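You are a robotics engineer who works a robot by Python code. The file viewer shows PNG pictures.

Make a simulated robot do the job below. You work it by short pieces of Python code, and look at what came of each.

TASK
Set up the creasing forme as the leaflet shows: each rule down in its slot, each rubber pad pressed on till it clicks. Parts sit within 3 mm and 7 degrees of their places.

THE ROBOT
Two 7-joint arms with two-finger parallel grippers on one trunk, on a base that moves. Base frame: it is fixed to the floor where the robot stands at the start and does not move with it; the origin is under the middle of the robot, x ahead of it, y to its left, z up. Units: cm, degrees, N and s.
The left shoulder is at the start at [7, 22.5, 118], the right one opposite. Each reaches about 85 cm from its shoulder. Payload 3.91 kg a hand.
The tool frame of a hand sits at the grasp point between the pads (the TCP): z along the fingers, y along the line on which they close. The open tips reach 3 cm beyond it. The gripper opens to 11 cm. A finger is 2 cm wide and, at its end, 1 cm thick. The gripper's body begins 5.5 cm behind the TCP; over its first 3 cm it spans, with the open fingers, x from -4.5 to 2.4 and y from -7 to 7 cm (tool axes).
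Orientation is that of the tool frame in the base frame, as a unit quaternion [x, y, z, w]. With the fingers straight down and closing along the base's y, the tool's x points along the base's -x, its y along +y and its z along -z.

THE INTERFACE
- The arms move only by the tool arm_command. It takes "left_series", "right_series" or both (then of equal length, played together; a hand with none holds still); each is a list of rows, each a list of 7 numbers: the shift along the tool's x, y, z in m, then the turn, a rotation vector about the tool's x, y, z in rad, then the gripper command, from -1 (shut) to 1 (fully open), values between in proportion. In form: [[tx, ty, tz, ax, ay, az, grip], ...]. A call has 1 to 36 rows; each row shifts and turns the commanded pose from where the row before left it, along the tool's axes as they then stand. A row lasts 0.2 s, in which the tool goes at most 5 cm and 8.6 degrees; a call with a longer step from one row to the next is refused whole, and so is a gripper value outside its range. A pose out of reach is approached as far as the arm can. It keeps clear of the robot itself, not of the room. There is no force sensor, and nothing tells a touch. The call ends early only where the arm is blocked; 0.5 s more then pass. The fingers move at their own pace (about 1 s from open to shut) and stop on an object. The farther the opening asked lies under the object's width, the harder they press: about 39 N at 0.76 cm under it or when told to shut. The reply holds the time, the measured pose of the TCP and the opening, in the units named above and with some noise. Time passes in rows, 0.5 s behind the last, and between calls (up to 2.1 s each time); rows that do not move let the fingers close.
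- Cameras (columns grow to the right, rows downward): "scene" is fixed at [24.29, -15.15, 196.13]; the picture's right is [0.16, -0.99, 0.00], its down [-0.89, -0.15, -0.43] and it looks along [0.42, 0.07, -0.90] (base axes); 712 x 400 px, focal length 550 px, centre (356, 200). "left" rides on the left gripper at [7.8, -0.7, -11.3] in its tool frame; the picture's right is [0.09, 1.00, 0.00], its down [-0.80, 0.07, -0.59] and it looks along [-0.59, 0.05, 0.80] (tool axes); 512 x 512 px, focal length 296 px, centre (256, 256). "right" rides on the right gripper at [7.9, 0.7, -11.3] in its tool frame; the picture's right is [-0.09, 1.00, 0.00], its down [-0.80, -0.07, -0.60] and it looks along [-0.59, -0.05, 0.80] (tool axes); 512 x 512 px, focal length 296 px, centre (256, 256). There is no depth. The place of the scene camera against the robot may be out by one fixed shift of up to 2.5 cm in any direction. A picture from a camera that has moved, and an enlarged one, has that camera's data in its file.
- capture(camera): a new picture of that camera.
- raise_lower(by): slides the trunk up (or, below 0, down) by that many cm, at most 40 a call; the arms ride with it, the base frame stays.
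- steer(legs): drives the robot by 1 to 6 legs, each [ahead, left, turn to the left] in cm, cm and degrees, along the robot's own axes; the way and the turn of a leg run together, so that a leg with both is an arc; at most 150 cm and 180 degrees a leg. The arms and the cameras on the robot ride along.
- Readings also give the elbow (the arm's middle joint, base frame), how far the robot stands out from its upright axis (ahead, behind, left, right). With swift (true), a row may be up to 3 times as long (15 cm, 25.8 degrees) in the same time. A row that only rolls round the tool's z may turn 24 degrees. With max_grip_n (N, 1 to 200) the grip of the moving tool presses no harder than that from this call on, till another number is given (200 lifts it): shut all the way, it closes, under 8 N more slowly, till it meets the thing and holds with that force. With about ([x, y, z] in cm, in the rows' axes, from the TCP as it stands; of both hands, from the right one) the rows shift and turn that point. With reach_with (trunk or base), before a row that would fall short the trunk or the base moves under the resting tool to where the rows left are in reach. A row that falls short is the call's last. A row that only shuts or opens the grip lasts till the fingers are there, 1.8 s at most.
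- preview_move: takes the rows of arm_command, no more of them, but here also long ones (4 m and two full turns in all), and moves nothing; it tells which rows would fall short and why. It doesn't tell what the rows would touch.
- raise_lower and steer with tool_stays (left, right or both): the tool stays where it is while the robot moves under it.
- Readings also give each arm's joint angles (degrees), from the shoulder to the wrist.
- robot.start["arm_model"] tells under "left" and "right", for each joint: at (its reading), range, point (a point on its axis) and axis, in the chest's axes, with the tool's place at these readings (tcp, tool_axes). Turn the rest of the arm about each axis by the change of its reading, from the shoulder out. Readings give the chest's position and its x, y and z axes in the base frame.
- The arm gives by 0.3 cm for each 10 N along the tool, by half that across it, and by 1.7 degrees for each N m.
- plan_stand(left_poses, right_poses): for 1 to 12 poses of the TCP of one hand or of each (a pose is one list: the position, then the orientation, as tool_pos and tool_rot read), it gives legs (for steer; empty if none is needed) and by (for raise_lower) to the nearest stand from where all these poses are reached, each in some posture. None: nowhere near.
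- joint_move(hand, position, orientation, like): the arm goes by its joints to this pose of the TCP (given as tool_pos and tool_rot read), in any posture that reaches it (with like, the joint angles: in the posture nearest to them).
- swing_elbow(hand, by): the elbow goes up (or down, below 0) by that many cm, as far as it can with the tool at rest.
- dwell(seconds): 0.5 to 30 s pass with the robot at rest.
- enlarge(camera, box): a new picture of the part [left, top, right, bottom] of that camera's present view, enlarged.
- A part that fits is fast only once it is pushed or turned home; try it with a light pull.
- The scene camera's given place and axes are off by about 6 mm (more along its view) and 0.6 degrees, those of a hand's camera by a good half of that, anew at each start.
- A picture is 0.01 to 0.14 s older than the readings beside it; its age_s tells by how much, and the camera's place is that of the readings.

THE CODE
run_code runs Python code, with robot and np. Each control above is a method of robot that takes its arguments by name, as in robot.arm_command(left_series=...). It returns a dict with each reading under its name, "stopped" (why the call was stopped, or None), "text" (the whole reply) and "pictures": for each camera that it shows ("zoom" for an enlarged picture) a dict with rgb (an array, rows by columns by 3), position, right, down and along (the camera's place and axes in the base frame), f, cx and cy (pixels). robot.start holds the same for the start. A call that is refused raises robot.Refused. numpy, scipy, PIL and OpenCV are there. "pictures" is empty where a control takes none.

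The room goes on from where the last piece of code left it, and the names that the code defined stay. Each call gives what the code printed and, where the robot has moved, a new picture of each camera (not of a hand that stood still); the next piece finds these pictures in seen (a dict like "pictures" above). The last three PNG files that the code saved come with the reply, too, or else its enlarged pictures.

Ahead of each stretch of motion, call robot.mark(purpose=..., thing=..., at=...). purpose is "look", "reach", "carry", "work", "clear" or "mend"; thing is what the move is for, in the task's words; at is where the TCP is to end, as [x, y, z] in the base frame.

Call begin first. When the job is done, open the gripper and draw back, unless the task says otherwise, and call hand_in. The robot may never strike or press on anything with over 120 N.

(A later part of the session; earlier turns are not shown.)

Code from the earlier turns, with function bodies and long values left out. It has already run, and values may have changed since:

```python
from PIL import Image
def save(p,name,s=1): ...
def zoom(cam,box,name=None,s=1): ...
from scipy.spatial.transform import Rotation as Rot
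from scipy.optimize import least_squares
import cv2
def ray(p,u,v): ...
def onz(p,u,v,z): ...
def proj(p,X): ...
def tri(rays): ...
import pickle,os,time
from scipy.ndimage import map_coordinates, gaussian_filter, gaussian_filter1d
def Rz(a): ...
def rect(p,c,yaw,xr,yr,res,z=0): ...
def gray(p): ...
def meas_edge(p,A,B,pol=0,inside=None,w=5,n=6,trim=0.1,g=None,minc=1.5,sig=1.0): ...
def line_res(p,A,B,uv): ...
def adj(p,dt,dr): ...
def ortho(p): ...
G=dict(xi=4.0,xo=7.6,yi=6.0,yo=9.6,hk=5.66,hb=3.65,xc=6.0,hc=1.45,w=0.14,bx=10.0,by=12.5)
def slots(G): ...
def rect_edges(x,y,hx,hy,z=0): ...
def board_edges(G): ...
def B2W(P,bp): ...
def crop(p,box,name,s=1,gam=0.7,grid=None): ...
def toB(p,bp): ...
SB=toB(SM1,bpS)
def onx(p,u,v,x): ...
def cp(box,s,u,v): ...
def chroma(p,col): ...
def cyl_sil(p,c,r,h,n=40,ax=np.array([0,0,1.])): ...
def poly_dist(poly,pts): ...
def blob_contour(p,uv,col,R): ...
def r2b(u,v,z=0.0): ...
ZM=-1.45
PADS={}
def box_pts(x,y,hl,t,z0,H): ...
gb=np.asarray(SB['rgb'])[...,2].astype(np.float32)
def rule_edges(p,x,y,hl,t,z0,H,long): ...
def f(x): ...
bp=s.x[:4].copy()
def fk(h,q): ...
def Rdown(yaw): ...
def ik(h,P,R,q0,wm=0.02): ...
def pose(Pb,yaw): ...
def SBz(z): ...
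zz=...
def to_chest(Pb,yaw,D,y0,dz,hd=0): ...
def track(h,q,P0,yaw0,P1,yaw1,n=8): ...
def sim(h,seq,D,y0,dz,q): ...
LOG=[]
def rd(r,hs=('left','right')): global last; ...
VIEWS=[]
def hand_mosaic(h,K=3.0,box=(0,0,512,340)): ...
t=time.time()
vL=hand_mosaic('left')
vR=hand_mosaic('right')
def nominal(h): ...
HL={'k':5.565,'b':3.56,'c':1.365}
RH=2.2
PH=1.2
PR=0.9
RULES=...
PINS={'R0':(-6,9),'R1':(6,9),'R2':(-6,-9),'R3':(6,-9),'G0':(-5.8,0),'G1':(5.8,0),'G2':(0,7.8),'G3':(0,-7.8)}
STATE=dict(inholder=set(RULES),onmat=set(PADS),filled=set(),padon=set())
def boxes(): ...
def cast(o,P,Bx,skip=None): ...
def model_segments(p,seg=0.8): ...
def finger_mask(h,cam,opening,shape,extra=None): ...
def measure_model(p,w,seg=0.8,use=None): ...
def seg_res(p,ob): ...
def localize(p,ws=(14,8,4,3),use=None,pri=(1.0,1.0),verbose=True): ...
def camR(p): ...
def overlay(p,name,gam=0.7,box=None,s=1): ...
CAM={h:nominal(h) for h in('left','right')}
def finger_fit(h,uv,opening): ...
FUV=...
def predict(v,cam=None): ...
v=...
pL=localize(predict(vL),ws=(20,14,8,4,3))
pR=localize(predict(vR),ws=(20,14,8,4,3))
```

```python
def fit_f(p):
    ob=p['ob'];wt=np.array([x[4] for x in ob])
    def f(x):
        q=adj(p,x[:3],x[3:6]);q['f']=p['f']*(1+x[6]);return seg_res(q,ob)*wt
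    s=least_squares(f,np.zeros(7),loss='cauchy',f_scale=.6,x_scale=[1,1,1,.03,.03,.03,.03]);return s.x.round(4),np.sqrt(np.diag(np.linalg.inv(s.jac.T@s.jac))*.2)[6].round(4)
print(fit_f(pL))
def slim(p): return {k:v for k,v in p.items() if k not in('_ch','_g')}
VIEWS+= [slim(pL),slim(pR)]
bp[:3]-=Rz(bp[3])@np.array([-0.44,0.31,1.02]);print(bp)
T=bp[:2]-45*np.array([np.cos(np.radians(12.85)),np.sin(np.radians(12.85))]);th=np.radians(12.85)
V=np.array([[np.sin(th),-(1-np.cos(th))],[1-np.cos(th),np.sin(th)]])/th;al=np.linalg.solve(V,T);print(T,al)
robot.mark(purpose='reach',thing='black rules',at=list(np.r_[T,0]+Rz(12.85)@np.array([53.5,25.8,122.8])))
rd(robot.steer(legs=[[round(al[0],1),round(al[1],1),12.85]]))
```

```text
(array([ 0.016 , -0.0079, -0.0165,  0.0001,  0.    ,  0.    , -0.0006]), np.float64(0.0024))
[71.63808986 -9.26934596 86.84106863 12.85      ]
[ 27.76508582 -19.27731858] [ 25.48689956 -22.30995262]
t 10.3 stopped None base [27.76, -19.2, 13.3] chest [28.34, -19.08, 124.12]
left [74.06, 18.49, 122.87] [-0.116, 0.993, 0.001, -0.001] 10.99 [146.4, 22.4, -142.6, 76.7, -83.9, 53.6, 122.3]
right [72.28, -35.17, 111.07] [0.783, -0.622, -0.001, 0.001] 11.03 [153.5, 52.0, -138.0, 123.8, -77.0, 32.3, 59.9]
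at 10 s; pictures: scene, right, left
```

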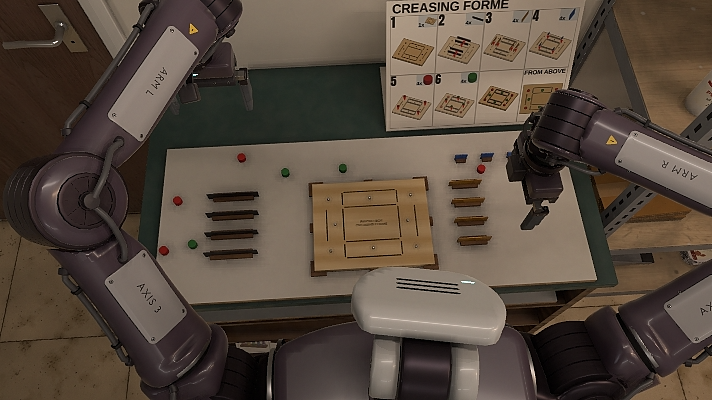

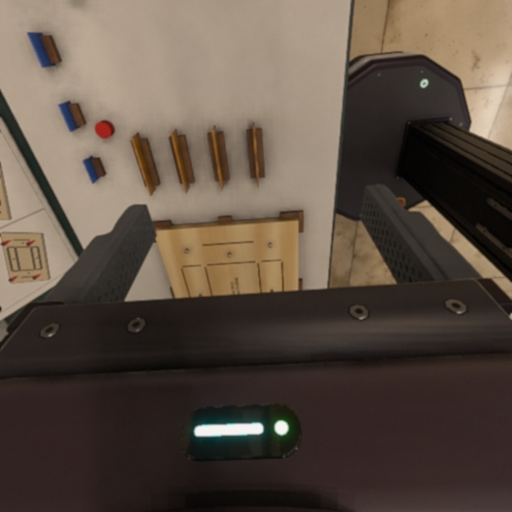

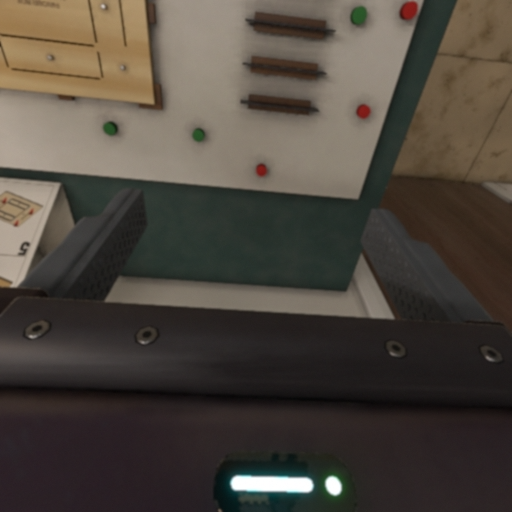

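```python
def hand_mosaic(h,K=3.0,box=(0,0,512,330)):
    sz=int(512/K);ov=6
    def starts(a,b):
        n=max(1,int(np.ceil((b-a-ov)/(sz-ov))));return [int(round(x)) for x in np.linspace(a,max(a,b-sz),n)]
    W,H=int(512*K),int(max(box[3],box[1]+sz)*K);mos=np.zeros((H,W,3),np.float32);wt=np.zeros((H,W),np.float32);fM=296.1*K
    base=robot.capture(camera=h)['pictures'][h]['rgb'].astype(np.float32)
    for v0 in starts(box[1],box[3]):
        for u0 in starts(box[0],box[2]):
            z=robot.enlarge(camera=h,box=[u0,v0,u0+sz,v0+sz])['pictures']['zoom'];s=fM/z['f']
            t=z['rgb'].astype(np.float32);t=t*(base[v0:v0+sz,u0:u0+sz].mean((0,1))/t.mean((0,1)))
            A=np.array([[s,0,256*K-s*z['cx']+0.5*s-0.5],[0,s,256*K-s*z['cy']+0.5*s-0.5]])
            r=np.clip((np.minimum(np.arange(512),np.arange(512)[::-1])-2)/14,0,1);w=np.outer(r,r).astype(np.float32)
            im=cv2.warpAffine(t,A,(W,H),flags=cv2.INTER_CUBIC);ww=cv2.warpAffine(w,A,(W,H))
            mos+=im*ww[...,None];wt+=ww
    mos/=np.maximum(wt,1e-6)[...,None]
    p={k:z[k] for k in ('position','right','down','along')};p.update(f=fM,cx=256*K,cy=256*K,rgb=np.clip(mos,0,255).astype(np.uint8),K=K,h=h,empty=wt<0.02)
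    ortho(p);p['tool']=np.array(last[h+'_tool_pos']);p['quat']=np.array(last[h+'_tool_rot']);p['opening']=last[h+'_opening'];p['t']=last['time_s']
    # second, independent reading of the tool pose from the camera's given place
    n=nominal(h);R=camR(p)@camR(n).T;p['tool2']=p['position']-R@n['position'];p['R2']=R
    return p
def camK(h,K):
    c=dict(CAM[h]);c.update(f=296.1*K,cx=256*K,cy=256*K);return c
def look(h,K=3.0,box=(0,0,512,330),extra=None,ws=(14,8,4,3),name=None,use=None):
    v=hand_mosaic(h,K,box);v['mask']=finger_mask(h,camK(h,K),v['opening'],v['rgb'].shape[:2],extra)|v['empty']
    p=localize(predict(v),ws=ws,use=use);VIEWS.append(slim(p))
    if name: overlay(p,name)
    return p
pL=look('left',ws=(20,14,8,4,3),name='o1.png');pR=look('right',ws=(20,14,8,4,3),name='o2.png')
for p in(pL,pR): print(p['tool'],p['tool2'].round(2),np.degrees(Rot.from_matrix(p['R2']@Rot.from_quat(p['quat']).as_matrix().T).as_rotvec()).round(2),fit_f(p))
```

```text
loc n=391 med|r|=0.31 moved [ 0.113 -0.113  0.06 ] [0.29 0.52 0.18] sd [0.068 0.049 0.014]
loc n=325 med|r|=0.29 moved [ 0.003 -0.06   0.089] [-0.15  0.1   0.2 ] sd [0.044 0.041 0.027]
[ 74.06  18.49 122.87] [ 74.15  18.44 122.86] [-0.   -0.12  0.06] (array([ 0.0179, -0.0015, -0.0265,  0.0001, -0.0001,  0.    , -0.0009]), np.float64(0.0022))
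[ 72.28 -35.17 111.07] [ 72.09 -35.32 111.01] [ 0.05 -0.01  0.23] (array([-0.0012, -0.0126,  0.0105,  0.0001, -0.    ,  0.    ,  0.0005]), np.float64(0.0023))
at 10 s; pictures: o1.png, o2.png
```

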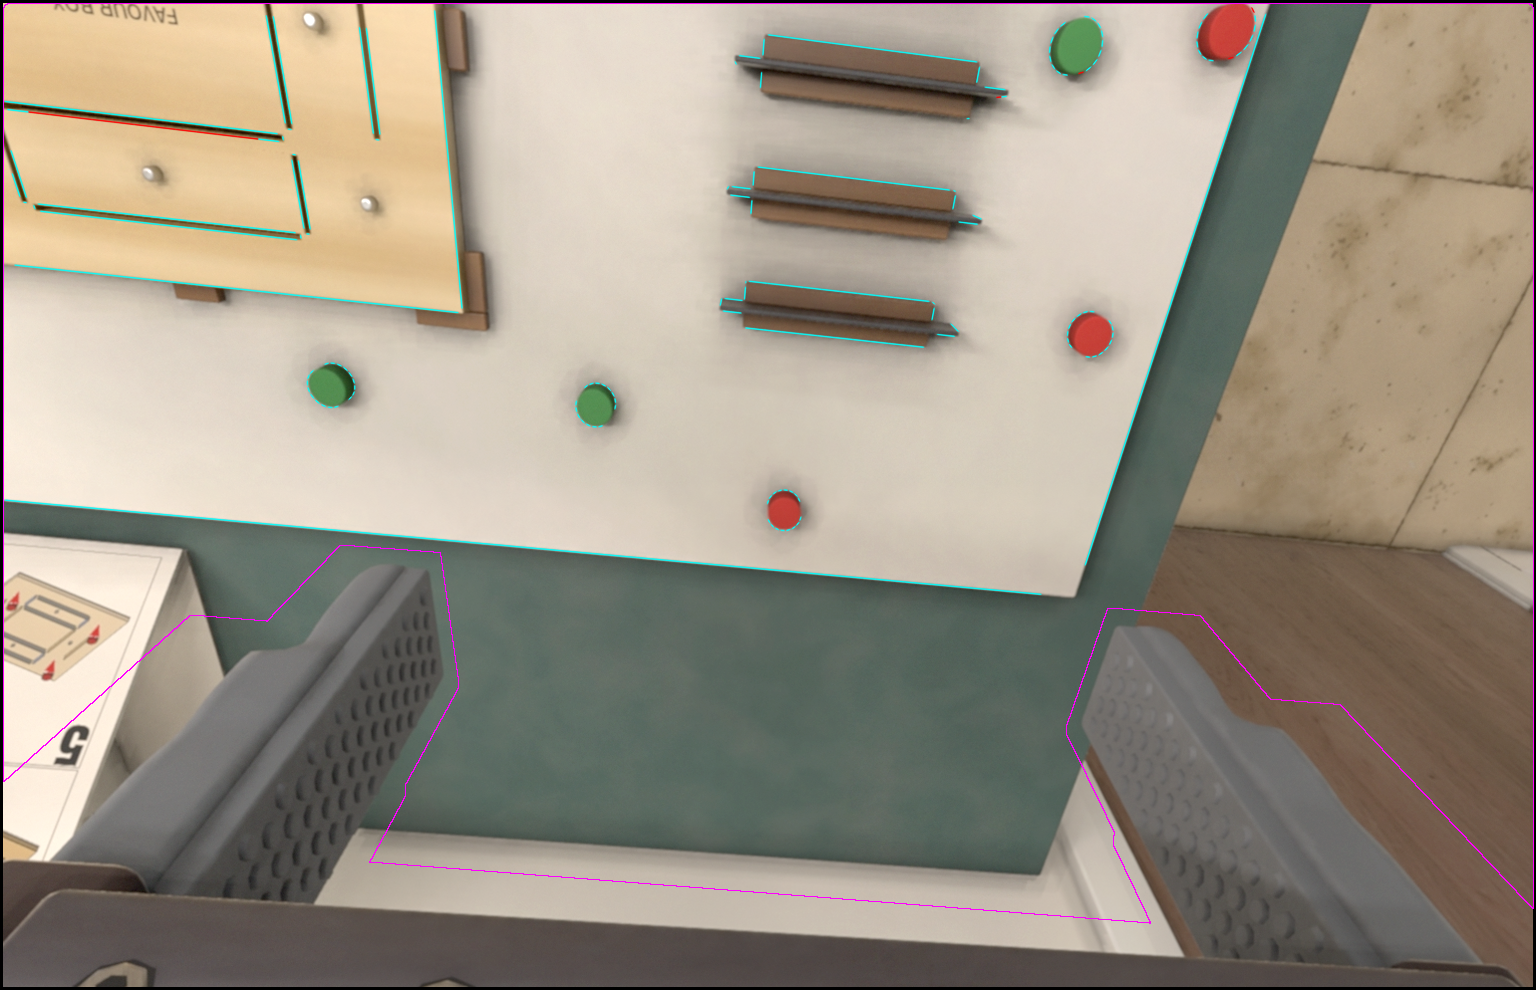

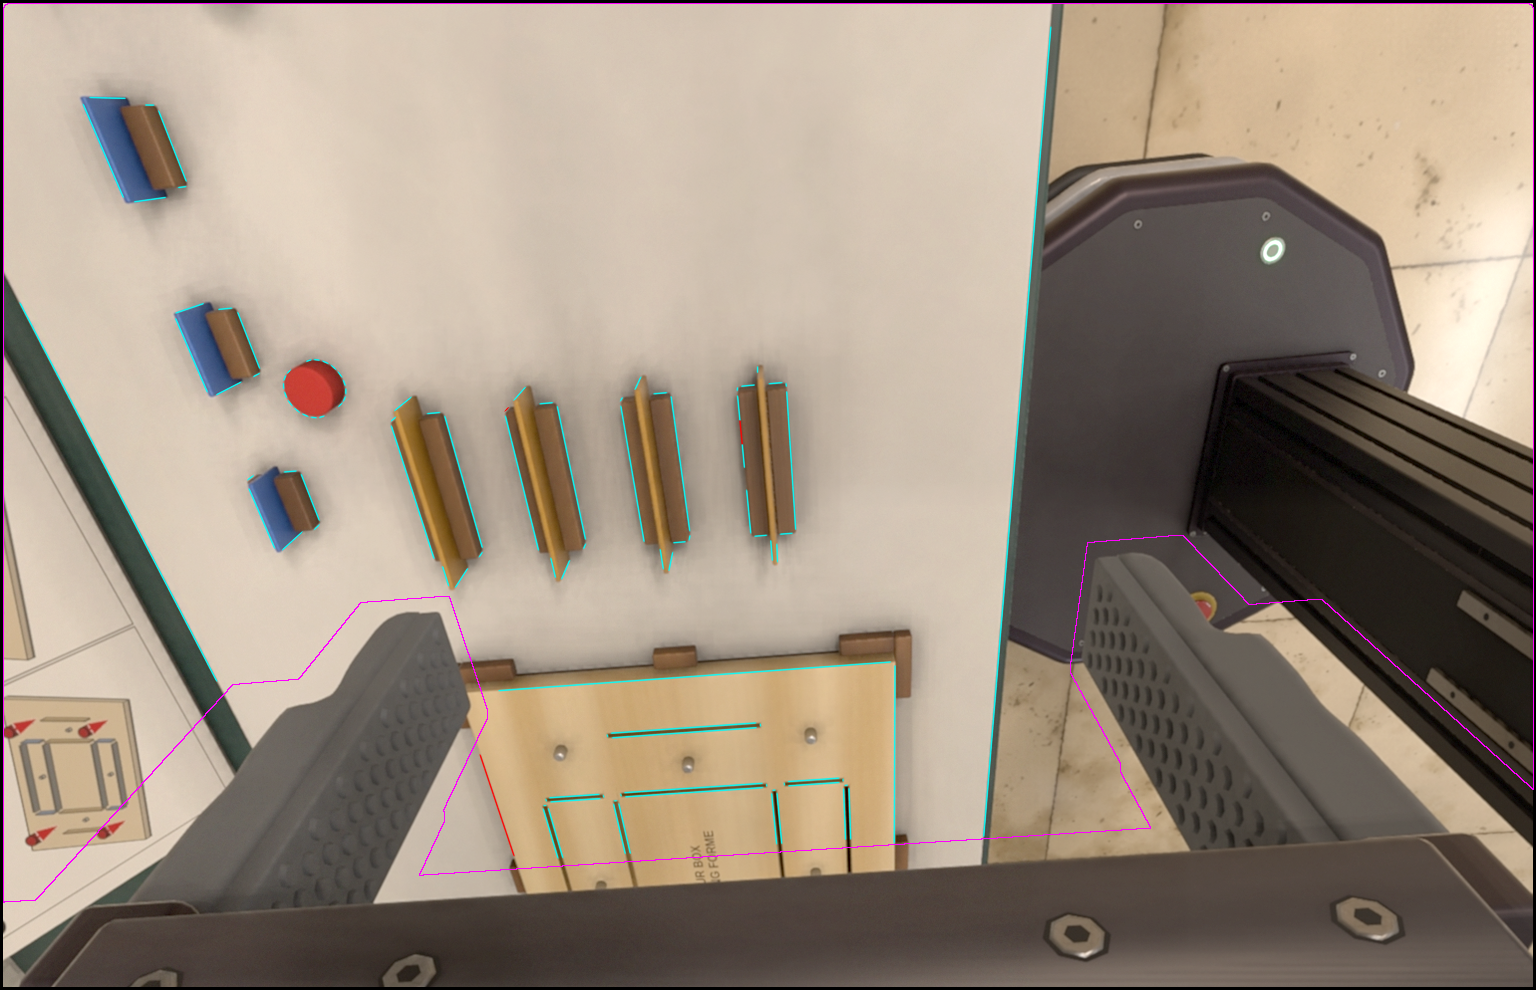

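```python
def handeye(views,verbose=True):
    global bp,FT
    hs=['left','right']
    def unpack(x): return {h:adj(nominal(h),x[6*i:6*i+3],x[6*i+3:6*i+6]) for i,h in enumerate(hs)},x[12:16],x[16:19]
    def f(x):
        C,b,ft=unpack(x);r=[]
        for v in views:
            c=C[v['h']];Rt=Rz(b[3])@camR(v)@camR(c).T;t=B2W(v['position'],b)-Rt@c['position']
            sp=np.sqrt(np.diag(v['cov'])[:3].mean()+0.07**2)
            r+=[(t-(v['tool']+v['tool2'])/2)/sp,np.degrees(Rot.from_matrix(Rt@v['R2'].T).as_rotvec())/0.25,np.degrees(Rot.from_matrix(Rt@Rot.from_quat(v['quat']).as_matrix().T).as_rotvec())/0.25]
        for i,h in enumerate(hs):
            for op,uv in FOBS[h]:
                o=op/2+ft[2];P=np.array([[ft[0],-o,ft[1]],[-ft[0],-o,ft[1]],[ft[0],o,ft[1]],[-ft[0],o,ft[1]]]);d=(proj(C[h],P)-uv).ravel();r.append(d[np.isfinite(d)]/1.0)
            r+=[x[6*i:6*i+3]/0.5,np.degrees(x[6*i+3:6*i+6])/0.4]
        r.append((ft-[1,3,0])/[0.1,0.05,0.05])
        return np.concatenate(r)
    s=least_squares(f,np.r_[np.zeros(12),bp,1,3,0],loss='soft_l1',f_scale=2,x_scale=np.r_[[1,1,1,.02,.02,.02]*2,np.ones(7)]);C,b,ft=unpack(s.x);CAM.update(C);bp=b.copy();FT=ft
    if verbose:
        for i,h in enumerate(hs): print(h,C[h]['position'].round(3),np.degrees(s.x[6*i+3:6*i+6]).round(2))
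        print('bp',bp.round(3),'ft',ft.round(3),'rms',np.std(s.fun).round(2))
FOBS={h:[(11.0,FUV[h])] for h in FUV}
handeye(VIEWS)
def toolpose(p):
    c=CAM[p['h']];R=camR(p)@camR(c).T;return p['position']-R@c['position'],R
def show(t,R): 
    yaw=np.degrees(np.arctan2(-R[1,0],-R[0,0]));return '%s yaw %.2f tilt(z-axis xy) %s'%(np.round(t,3),yaw,np.degrees(R[:2,2]).round(2))
for p in(pL,pR): print(show(*toolpose(p)))
# slot depth: far end wall in the scene mosaic
for y in(6,9.6):
    zs=np.arange(0.2,-1.8,-0.05);uv=proj(SB,[[3.66,y,z] for z in zs]);print(y,map_coordinates(gray(SB),[uv[:,1]-.5,uv[:,0]-.5],order=1).round(0))
u,v=proj(SB,[0,7.8,0]).astype(int);crop(SB,(u-70,v-130,u+70,v+30),'c1.png',6,0.6)
zz=zoom('left',[70,0,155,85]);crop(zz,(0,0,512,512),'c2.png',2,0.7)
for c in(SB,):
    print(proj(c,[[0,7.8,z] for z in(0,.6,.7,.8)])-[u-70,v-130])
```

```text
Traceback (most recent call last):
  File "code25", line 22, in <module>
    handeye(VIEWS)
    ~~~~~~~^^^^^^^
  File "code25", line 17, in handeye
    s=least_squares(f,np.r_[np.zeros(12),bp,1,3,0],loss='soft_l1',f_scale=2,x_scale=np.r_[[1,1,1,.02,.02,.02]*2,np.ones(7)]);C,b,ft=unpack(s.x);CAM.update(C);bp=b.copy();FT=ft
  File "code25", line 10, in f
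    r+=[(t-(v['tool']+v['tool2'])/2)/sp,np.degrees(Rot.from_matrix(Rt@v['R2'].T).as_rotvec())/0.25,np.degrees(Rot.from_matrix(Rt@Rot.from_quat(v['quat']).as_matrix().T).as_rotvec())/0.25]
                      ~^^^^^^^^^
KeyError: 'tool2'
at 10 s; pictures: none, as the robot has not moved
```

```python
for v,v0 in zip(VIEWS[:2],(vL,vR)):
    n=nominal(v['h']);R=camR(v0)@camR(n).T;v['tool2']=v0['position']-R@n['position'];v['R2']=R
handeye(VIEWS)
def toolpose(p):
    c=CAM[p['h']];R=camR(p)@camR(c).T;return p['position']-R@c['position'],R
def show(t,R): 
    yaw=np.degrees(np.arctan2(-R[1,0],-R[0,0]));return '%s yaw %.2f tilt(z-axis xy) %s'%(np.round(t,3),yaw,np.degrees(R[:2,2]).round(2))
for p in(pL,pR): print(show(*toolpose(p)))
for y in(6,9.6):
    zs=np.arange(0.2,-1.8,-0.05);uv=proj(SB,[[3.66,y,z] for z in zs]);print(y,map_coordinates(gray(SB),[uv[:,1]-.5,uv[:,0]-.5],order=1).round(0))
u,v=proj(SB,[0,7.8,0]).astype(int);crop(SB,(u-70,v-130,u+70,v+30),'c1.png',6,0.6)
zz=zoom('right',[190,215,275,300]);crop(zz,(0,0,512,512),'c2.png',2,0.7)
print((proj(SB,[[0,7.8,z] for z in(0,.6,.7,.8)])-[u-70,v-130])*6)
def aszoom(z,p):
    q={k:p[k] for k in('position','right','down','along')};q.update(f=z['f'],cx=z['cx'],cy=z['cy'],rgb=z['rgb']);return q
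print(proj(aszoom(zz,pR),[[0,-7.8,z] for z in(0,.6,.7,.8)])*2)
```

```text
left [  7.144  -0.811 -10.144] [-0.23  0.24 -0.08]
right [  7.367   0.644 -10.887] [-0.04 -0.03 -0.03]
bp [71.624 -9.318 86.953 12.787] ft [0.968 2.989 0.057] rms 0.58
[ 8.587 26.519 35.905] yaw 0.55 tilt(z-axis xy) [-0.2   0.16]
[ -5.172 -25.424  24.16 ] yaw 90.41 tilt(z-axis xy) [-0.26 -0.04]
6 [108. 111. 108.  88.  66.  40.  27.  21.  23.  25.  24.  23.  22.  22.
  21.  20.  19.  19.  18.  18.  17.  17.  16.  15.  15.  15.  15.  14.
  11.   9.   7.   7.   7.   7.   7.   8.   8.   9.   9.   9.]
9.6 [103. 106. 103.  92.  67.  46.  28.  26.  28.  29.  29.  29.  29.  28.
  27.  26.  26.  25.  25.  25.  25.  24.  23.  23.  22.  22.  22.  17.
  12.   8.   6.   5.   5.   5.   5.   5.   5.   5.   5.   5.]
[[422.98839193 784.55093591]
 [419.32756767 745.7832    ]
 [418.71413192 739.28698119]
 [418.09974794 732.78072082]]
[[476.85648605 466.13727698]
 [473.5222314  495.49040764]
 [472.95918408 500.447198  ]
 [472.39400844 505.42272513]]
at 10 s; pictures: c1.png, c2.png
```

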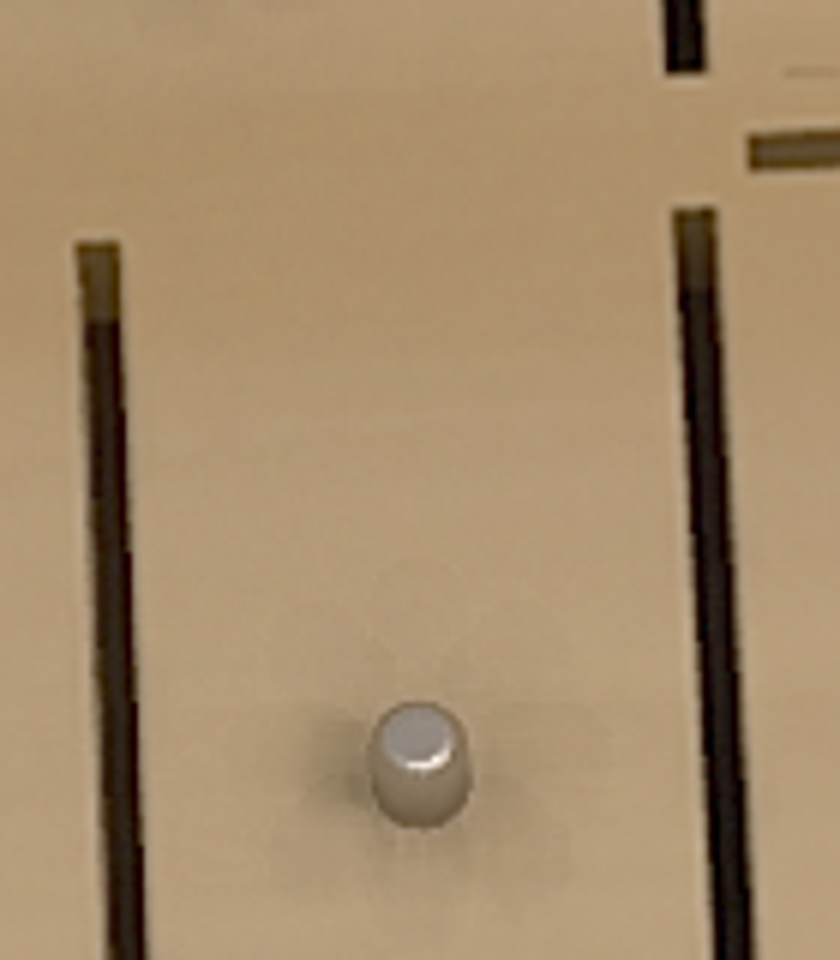

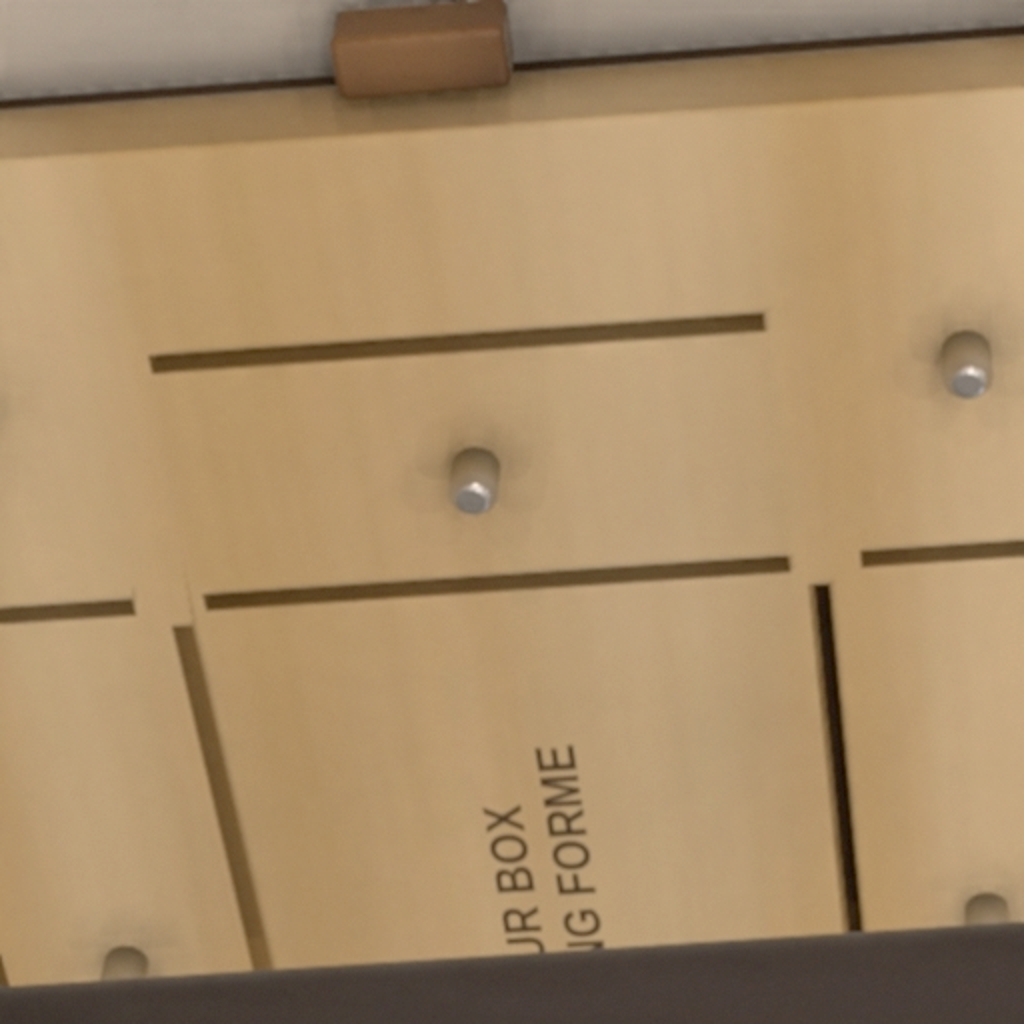

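```python
from scipy.spatial.transform import Slerp
EST={'left':toolpose(pL),'right':toolpose(pR)};OP={'left':11.0,'right':11.0}
def gval(op): return float(np.clip(op/5.5-1,-1,1))
def rounded(P,rad):
    P=[np.array(p,float) for p in P];out=[P[0]]
    for i in range(1,len(P)-1):
        a,b,c=P[i-1],P[i],P[i+1];la,lc=np.linalg.norm(a-b),np.linalg.norm(c-b);r=rad[i-1] if np.ndim(rad) else rad
        ra,rc=(r if np.ndim(r) else (r,r))
        ra=min(ra,la*(1 if i==1 else .5));rc=min(rc,lc*(1 if i==len(P)-2 else .5))
        s,e=b+(a-b)/la*ra,b+(c-b)/lc*rc
        for t in np.linspace(0,1,20): out.append((1-t)**2*s+2*t*(1-t)*b+t*t*e)
    out.append(P[-1]);return np.array(out)
def yaw_of(R): return np.degrees(np.arctan2(-R[1,0],-R[0,0]))
def plan(h,pts,R1,op=None,rad=2.0,vmax=3.6,tw=(0.0,1.0),opat=0.0,dyaw=None,start=None,nmin=3):
    """poses along a rounded path with eased timing; the turn runs over the part tw of the way"""
    t0,R0=start or EST[h];C=rounded([t0]+list(pts),rad);s=np.r_[0,np.cumsum(np.linalg.norm(np.diff(C,axis=0),axis=1))];L=s[-1]
    dy=(yaw_of(R1)-yaw_of(R0)+180)%360-180 if dyaw is None else dyaw+((yaw_of(R1)-yaw_of(R0)-dyaw+180)%360-180)
    rest=Rot.from_matrix(R1@(Rz(dy)@R0).T).as_rotvec()
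    for n in range(nmin,60):
        u=np.linspace(0,1,n+1);e=u*u*(3-2*u)
        if L>15: e=0.8*e+0.2*(10*u**3-15*u**4+6*u**5)
        P=np.array([np.interp(e*L,s,C[:,k]) for k in range(3)]).T
        a=np.clip((e-tw[0])/(tw[1]-tw[0]),0,1)
        if abs(dy)>20:
            u0,u1=np.interp(tw,e,u);a=np.clip((u-u0)/(u1-u0),0,1);a=0.6*a+0.4*a*a*(3-2*a)
        if np.linalg.norm(np.diff(P,axis=0),axis=1).max()<=vmax and np.diff(a).max()*abs(dy)<=8.3: break
    o0=OP[h];o1=o0 if op is None else op
    return [(P[i],Rot.from_rotvec(rest*a[i]).as_matrix()@Rz(dy*a[i])@R0,o1 if e[i]>=opat else o0) for i in range(1,n+1)]
def torows(h,poses):
    t,R=EST[h];rows=[]
    for p,Rn,op in poses:
        rows.append([float(x) for x in np.r_[R.T@(p-t)/100,Rot.from_matrix(R.T@Rn).as_rotvec()]]+[gval(op)]);t,R=p,Rn
    return rows
def run(moves,**kw):
    n=max(len(v) for v in moves.values());a={}
    for h,ps in moves.items():
        ps=list(ps)+[ps[-1]]*(n-len(ps));a[h+'_series']=torows(h,ps)
    r=robot.arm_command(**a,**kw)
    for h,ps in moves.items(): EST[h]=(np.array(ps[-1][0]),ps[-1][1]);OP[h]=ps[-1][2]
    global last
    last=r;LOG.append({k:v for k,v in r.items() if k not in('pictures','text')})
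    print('rows',n,'t',r['time_s'],'stopped',r['stopped'],'chest z',r['chest position'][2])
    for h in moves:
        tb=Rz(-bp[3])@(np.array(r[h+'_tool_pos'])-bp[:3]);print(' ',h,'read-cmd',(tb-EST[h][0]).round(2),'open',r[h+'_opening'],r[h+'_joint angles'])
    if r['stopped']: print(r['text'])
    return r
def mark(purpose,thing,Pb): robot.mark(purpose=purpose,thing=thing,at=[round(float(x),1) for x in B2W(Pb,bp)])
GZ=ZM+RH-0.7+3.0
x,y,_=RULES['k0'];T=np.array([x,y-1.5,GZ+1.6])
ps=plan('left',[T+[0,0,6],T],Rdown(-90),op=1.8,rad=[(15,5)],tw=(0,0.9))
print(len(ps),robot.preview_move(left_series=torows('left',ps))['text'])
mark('reach','black rule',T);run({'left':ps})
p=look('left',name='o1.png');print(show(*toolpose(p)),'cmd',T)
```

```text
17 every row is in reach
rows 17 t 14.7 stopped None chest z 123.88
  left read-cmd [-0.16  0.07  0.07] open 1.82 [111.4, 61.7, -127.6, 118.4, -68.8, -0.2, 53.1]
loc n=94 med|r|=0.63 moved [0.088 0.208 0.019] [-0.31  0.37 -0.16] sd [0.02  0.044 0.02 ]
[-5.154 28.73   4.769] yaw -90.03 tilt(z-axis xy) [-0.03 -0.18] cmd [-4.995 28.512  4.65 ]
at 15 s; pictures: scene, left, o1.png
```

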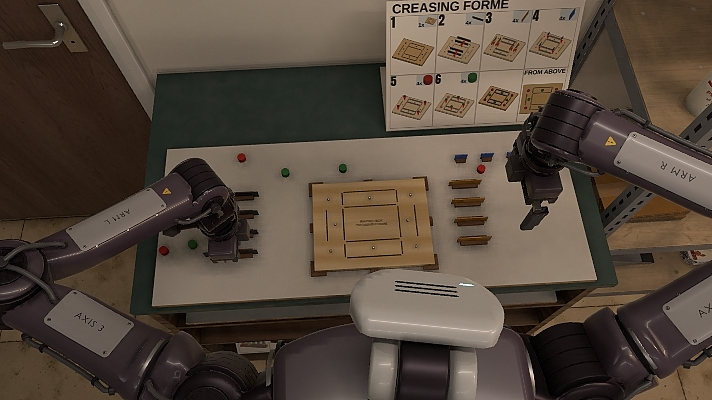

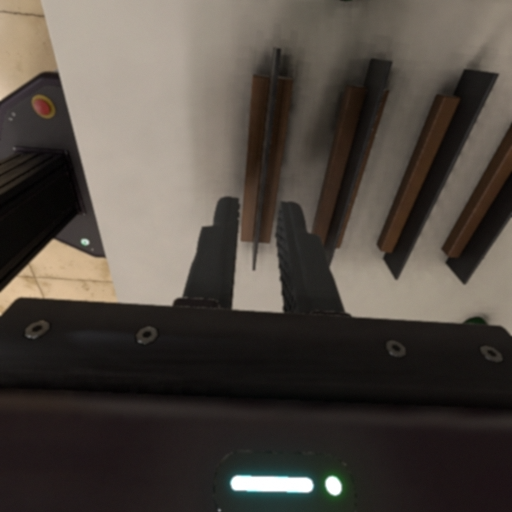

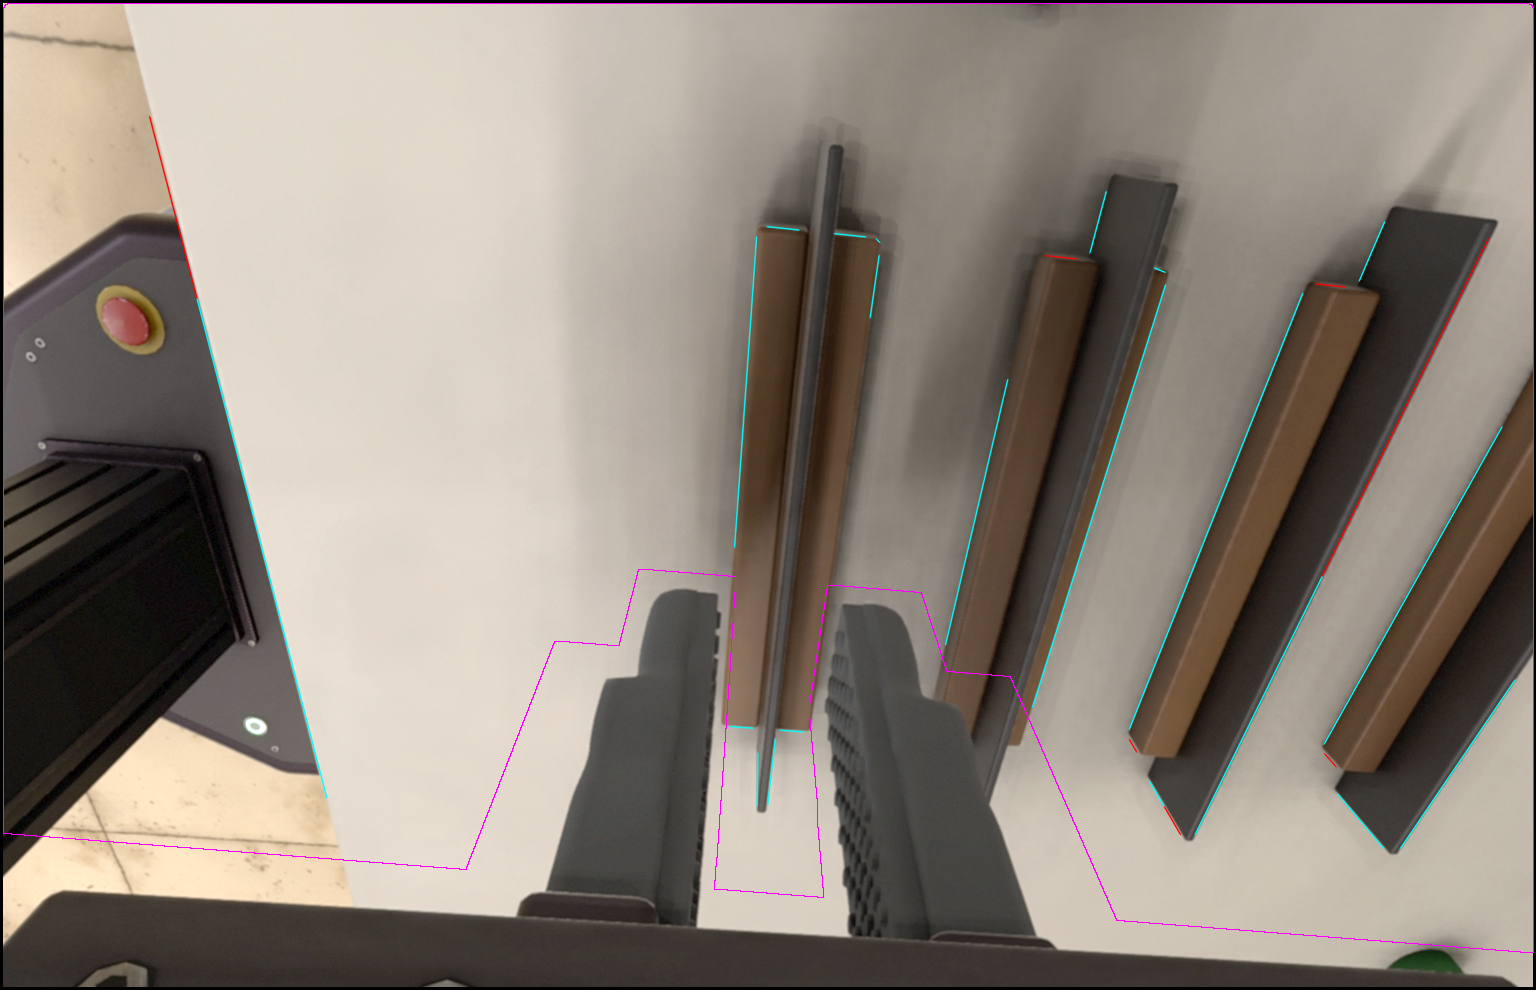

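```python
o=1.8/2+FT[2];P=np.array([[FT[0],-o,FT[1]],[-FT[0],-o,FT[1]],[FT[0],o,FT[1]],[-FT[0],o,FT[1]]]);print(proj(CAM['left'],P).round(1))
crop(p,(660,570,900,740),'c1.png',5,0.5)
crop(p,(740,120,1220,320),'c2.png',3,0.6)
r=seg_res(p,p['ob'])
import collections
d=collections.defaultdict(list)
for x,rr in zip(p['ob'],r): d[(x[0],tuple(np.round((x[2]-x[1])/np.linalg.norm(x[2]-x[1])).astype(int).tolist()),round(x[1][2],1),round(x[1][0],1) if abs(x[2][0]-x[1][0])<1e-6 else round(x[1][1],1))].append(round(rr,1))
for k,v in d.items(): print(k,[float(a) for a in v])
```

```text
[[720.6 593.6]
 [714.  696.6]
 [839.1 603.2]
 [823.8 704.8]]
('mat0', (0, 1, 0), np.float64(-1.4), np.float64(-15.0)) [-0.7, -1.1, -0.9, -0.7, -0.6, -0.5, -0.3, -0.1, 0.0, 0.2, 0.5, 0.7, 1.0, 1.2, 1.5, 2.3]
('hk0', (1, 0, 0), np.float64(-0.6), np.float64(25.5)) [-0.9, -1.2]
('hk0', (1, 0, 0), np.float64(-1.4), np.float64(34.5)) [0.7, 1.1]
('hk0', (0, 1, 0), np.float64(-1.4), np.float64(-5.9)) [-0.3, -0.1, 0.2, 0.1, -0.1, -0.3]
('hk0', (0, 1, 0), np.float64(-0.6), np.float64(-4.1)) [-0.8]
('hk0', (0, 0, 1), np.float64(-1.3), np.float64(-4.1)) [-0.3]
('rk0', (0, 1, 0), np.float64(0.8), np.float64(-4.9)) [-0.8, -0.7]
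('rk0', (0, 0, 1), np.float64(-1.3), np.float64(-5.1)) [1.0]
('rk0', (0, 0, 1), np.float64(-0.3), np.float64(-5.1)) [0.2]
('hk1', (1, 0, 0), np.float64(-1.4), np.float64(34.5)) [1.6]
('hk1', (0, 1, 0), np.float64(-1.4), np.float64(-1.4)) [-0.2, -0.0, -0.0, 0.1, 0.2, 0.1]
('hk1', (0, 1, 0), np.float64(-0.6), np.float64(0.4)) [-0.6, -0.6, -0.6, -0.6, -0.5, -0.5, -0.4, -0.4, -0.4]
('hk1', (0, 0, 1), np.float64(-1.3), np.float64(0.4)) [-0.2]
('rk1', (0, 1, 0), np.float64(-1.4), np.float64(-0.6)) [0.5]
('hk2', (1, 0, 0), np.float64(-1.4), np.float64(34.5)) [2.0]
('hk2', (0, 1, 0), np.float64(-1.4), np.float64(3.1)) [-0.0, 0.0, 0.1, 0.1, 0.2, 0.2, 0.2, 0.3, 0.3, 0.3]
('hk2', (0, 0, 1), np.float64(-1.3), np.float64(3.1)) [-2.4]
('rk2', (0, 1, 0), np.float64(-1.4), np.float64(3.9)) [0.1]
('rk2', (0, 1, 0), np.float64(0.8), np.float64(4.1)) [0.6, 0.8, 0.8, 0.9, 1.1, 1.0, 1.2, 1.3, 1.4, 1.6, 1.7, 1.8, 1.9]
('rk2', (0, 0, 1), np.float64(-1.3), np.float64(3.9)) [-1.0]
('rk2', (0, 0, 1), np.float64(-0.3), np.float64(3.9)) [-1.3]
('hk3', (0, 1, 0), np.float64(-1.4), np.float64(7.6)) [-0.7, -0.7, -0.7, -0.7, -0.7, -0.7, -0.7, -0.8]
('hk3', (0, 0, 1), np.float64(-1.3), np.float64(7.6)) [-2.4]
('rk3', (0, 1, 0), np.float64(0.8), np.float64(8.6)) [0.4, 0.4, 0.5, 0.5, 0.6]
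('rk3', (0, 0, 1), np.float64(-1.3), np.float64(8.4)) [-0.6]
('rk3', (0, 0, 1), np.float64(-0.3), np.float64(8.4)) [-1.0]
at 15 s; pictures: c1.png, c2.png
```

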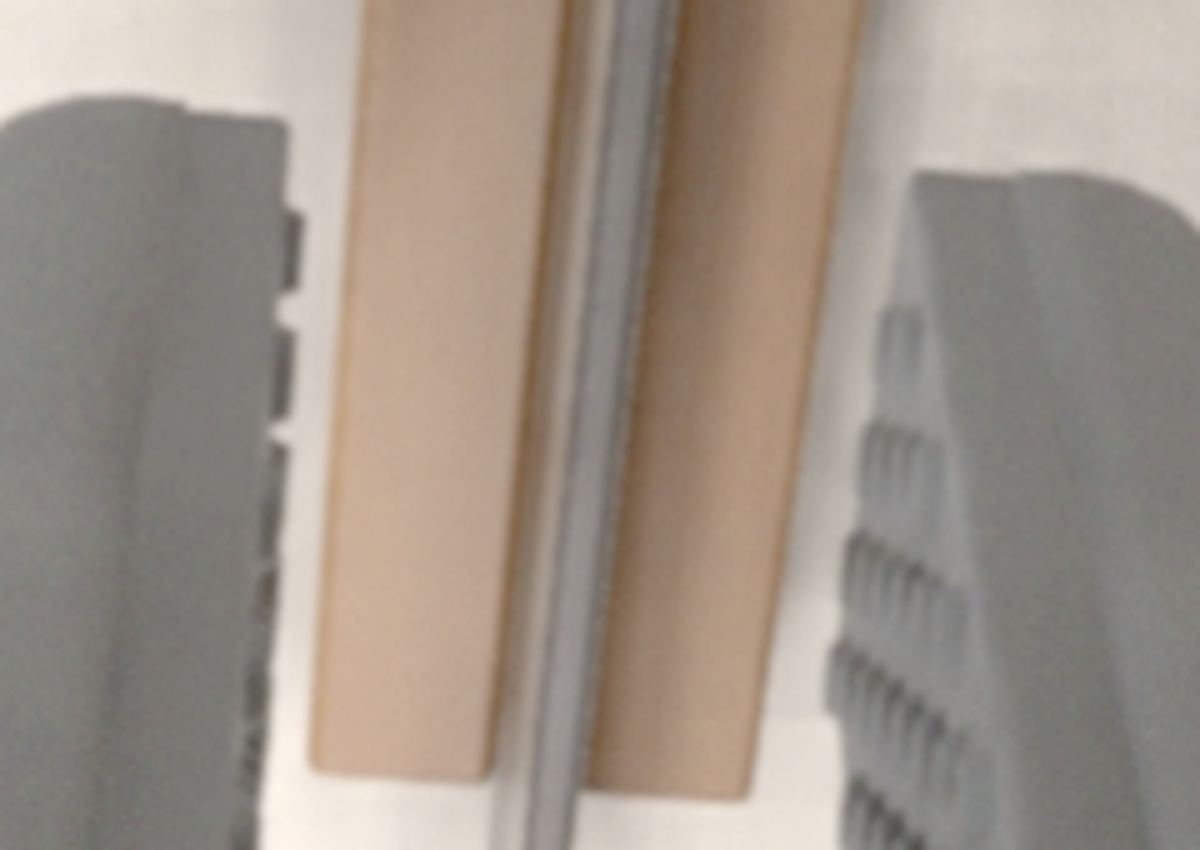

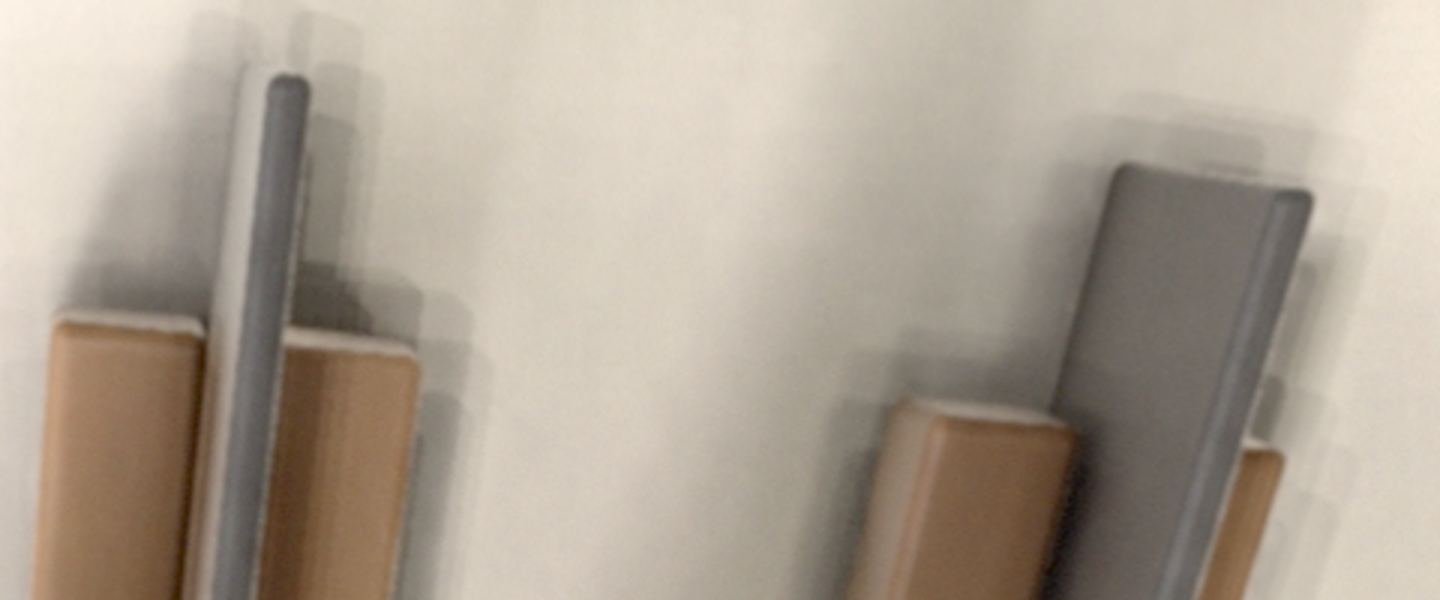

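```python
FOBS['left'].append((1.81,np.array([[717.6,594.4],[np.nan,np.nan],[842.6,604.4],[np.nan,np.nan]])))
_ms=model_segments
def model_segments(p,seg=0.8):
    S,Bx=_ms(p,seg);o=p['position'];out=[]
    for s in S:
        nm,A,B,ins=s[:4]
        if nm[0] in 'hr':
            v=o-(A+B)/2;v/=np.linalg.norm(v);cs=[-np.sign(ins[a])*v[a] for a in range(3) if abs(ins[a])>0.1]
            if 0<max(cs)<0.2: continue   # a grazing face shines: no clean edge
        out.append(s)
    return out,Bx
p=localize(p,ws=(4,3));VIEWS[-1]=slim(p);handeye(VIEWS);print(show(*toolpose(p)))
def sync(p): EST[p['h']]=toolpose(p);print('at',show(*EST[p['h']]))
sync(p)
T=np.array([x,y-1.5,GZ])
ps=plan('left',[T],Rdown(-90),nmin=4);ps.append((T,Rdown(-90),0.0))
mark('reach','black rule',T);run({'left':ps})
def held_hull(xc,hl,ztop=2.3): return [np.array([[xc+a*(hl+.1),b*.15,z] for a in(-1,1) for b in(-1,1) for z in(ztop-.1,ztop+2.3)])]
p=look('left',name='o1.png');print(show(*toolpose(p)),'cmd',T)
```

```text
loc n=81 med|r|=0.45 moved [-0.012 -0.099  0.019] [ 0.17 -0.01  0.09] sd [0.023 0.052 0.019]
left [  7.213  -0.802 -10.25 ] [-0.17  0.22 -0.07]
right [  7.425   0.648 -11.003] [-0.05 -0.02 -0.04]
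bp [71.604 -9.329 87.053 12.813] ft [0.974 2.99  0.106] rms 0.62
[-5.149 28.598  4.658] yaw -89.93 tilt(z-axis xy) [0.05 0.01]
at [-5.149 28.598  4.658] yaw -89.93 tilt(z-axis xy) [0.05 0.01]
Traceback (most recent call last):
  File "code29", line 15, in <module>
    T=np.array([x,y-1.5,GZ])
ValueError: setting an array element with a sequence. The requested array has an inhomogeneous shape after 1 dimensions. The detected shape was (3,) + inhomogeneous part.
at 15 s; pictures: none, as the robot has not moved
```

```python
T=np.array([RULES['k0'][0],RULES['k0'][1]-1.5,GZ])
ps=plan('left',[T],Rdown(-90),nmin=4);ps.append((T,Rdown(-90),0.0))
mark('reach','black rule',T);run({'left':ps})
def held_hull(xc,hl,ztop=2.3): return [np.array([[xc+a*(hl+.1),b*.15,z] for a in(-1,1) for b in(-1,1) for z in(ztop-.1,ztop+2.3)])]
p=look('left',name='o1.png');print(show(*toolpose(p)),'cmd',T)
```

```text
rows 5 t 16.6 stopped None chest z 124.42
  left read-cmd [-0.02  0.1  -0.07] open 0.09 [104.1, 61.8, -123.1, 116.3, -68.5, -3.3, 51.6]
loc n=81 med|r|=0.37 moved [ 0.067 -0.108  0.064] [-0.12  0.49 -0.01] sd [0.017 0.051 0.015]
[-5.036 28.483  3.05 ] yaw -89.91 tilt(z-axis xy) [-0.15  0.  ] cmd [-4.995 28.512  3.05 ]
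at 17 s; pictures: scene, left, o1.png
```

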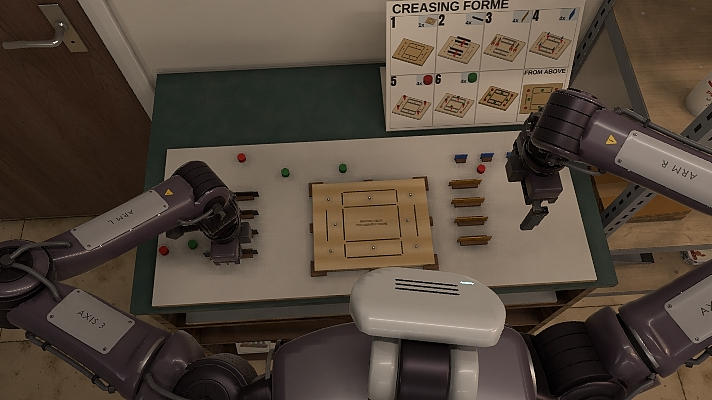

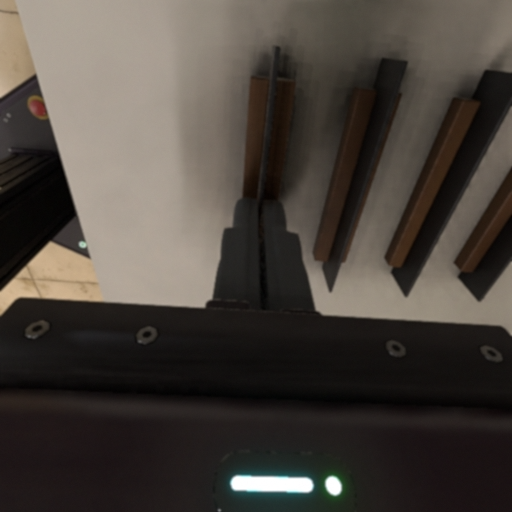

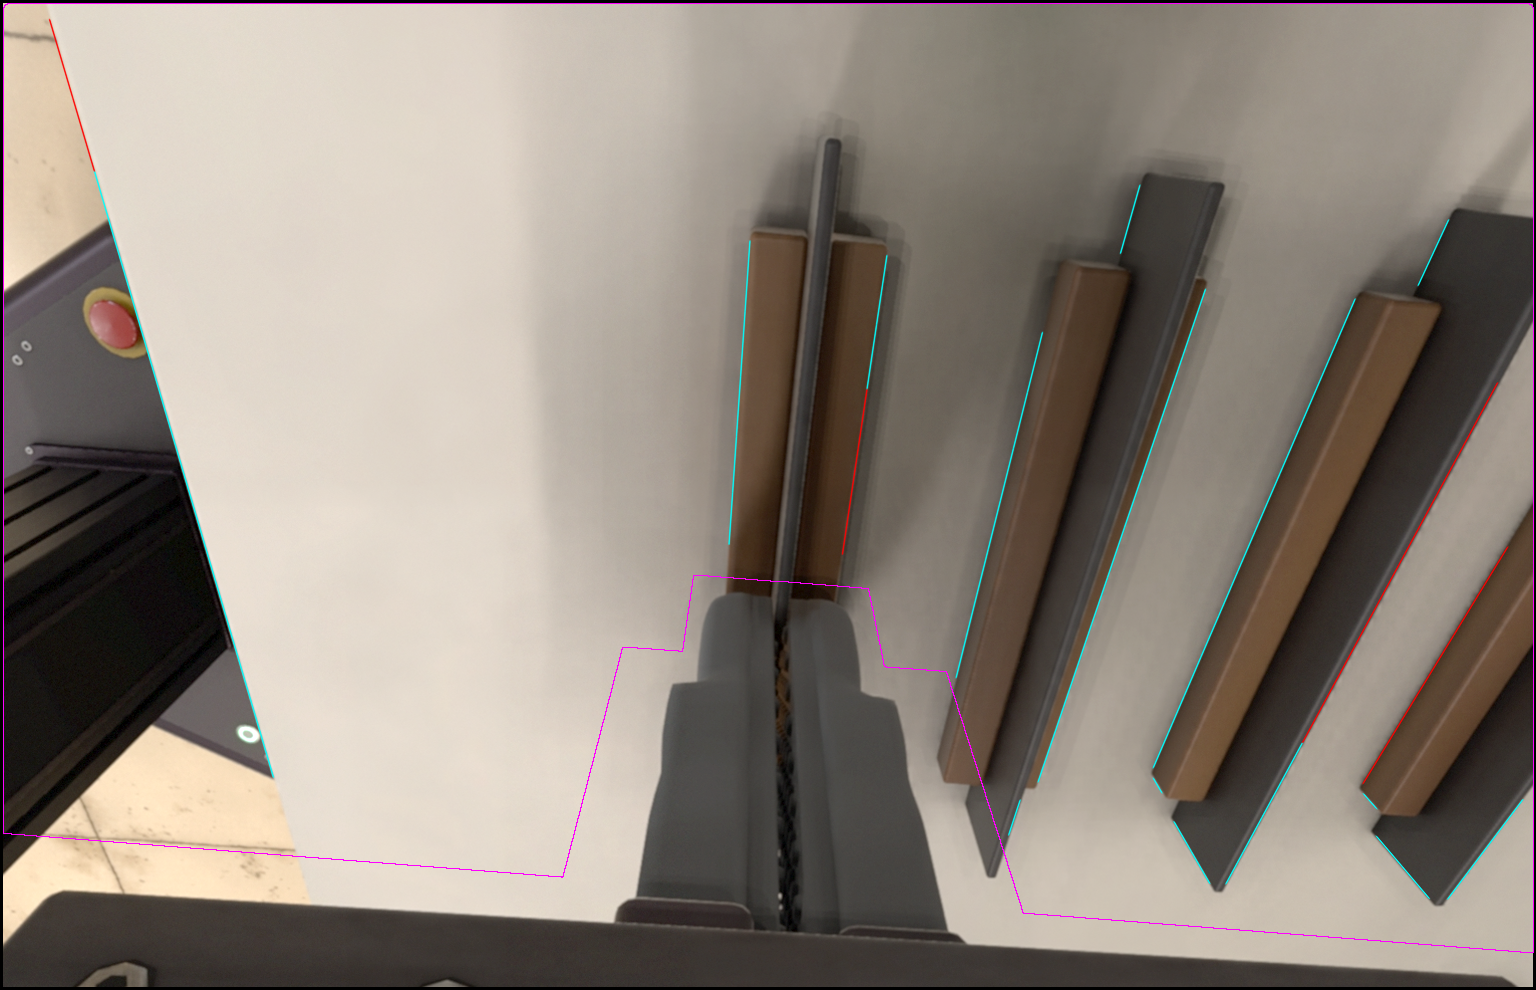

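```python
pg=p
STATE['inholder'].discard('k0')
T=np.array([-7.6,-1.5,5.0]);t0=EST['left'][0]
ps=plan('left',[[t0[0],t0[1],7.8],[T[0],T[1],7.8],T],Rdown(-90),rad=[(3.2,5),(5,2.2)])
mark('carry','black rule',T);run({'left':ps})
p=look('left',name='o1.png',extra=held_hull(1.5,5.6));print(show(*toolpose(p)),'cmd',T)
```

```text
rows 16 t 20.8 stopped None chest z 124.32
  left read-cmd [ 0.03 -0.1   0.06] open 0.09 [100.2, 8.2, -111.0, 106.1, -68.3, 4.2, 96.1]
loc n=122 med|r|=0.52 moved [-0.088  0.111  0.021] [-0.07  0.11 -0.06] sd [0.013 0.023 0.016]
[-7.683 -1.506  5.086] yaw -90.21 tilt(z-axis xy) [-0.13 -0.23] cmd [-7.6 -1.5  5. ]
at 21 s; pictures: scene, left, o1.png
```

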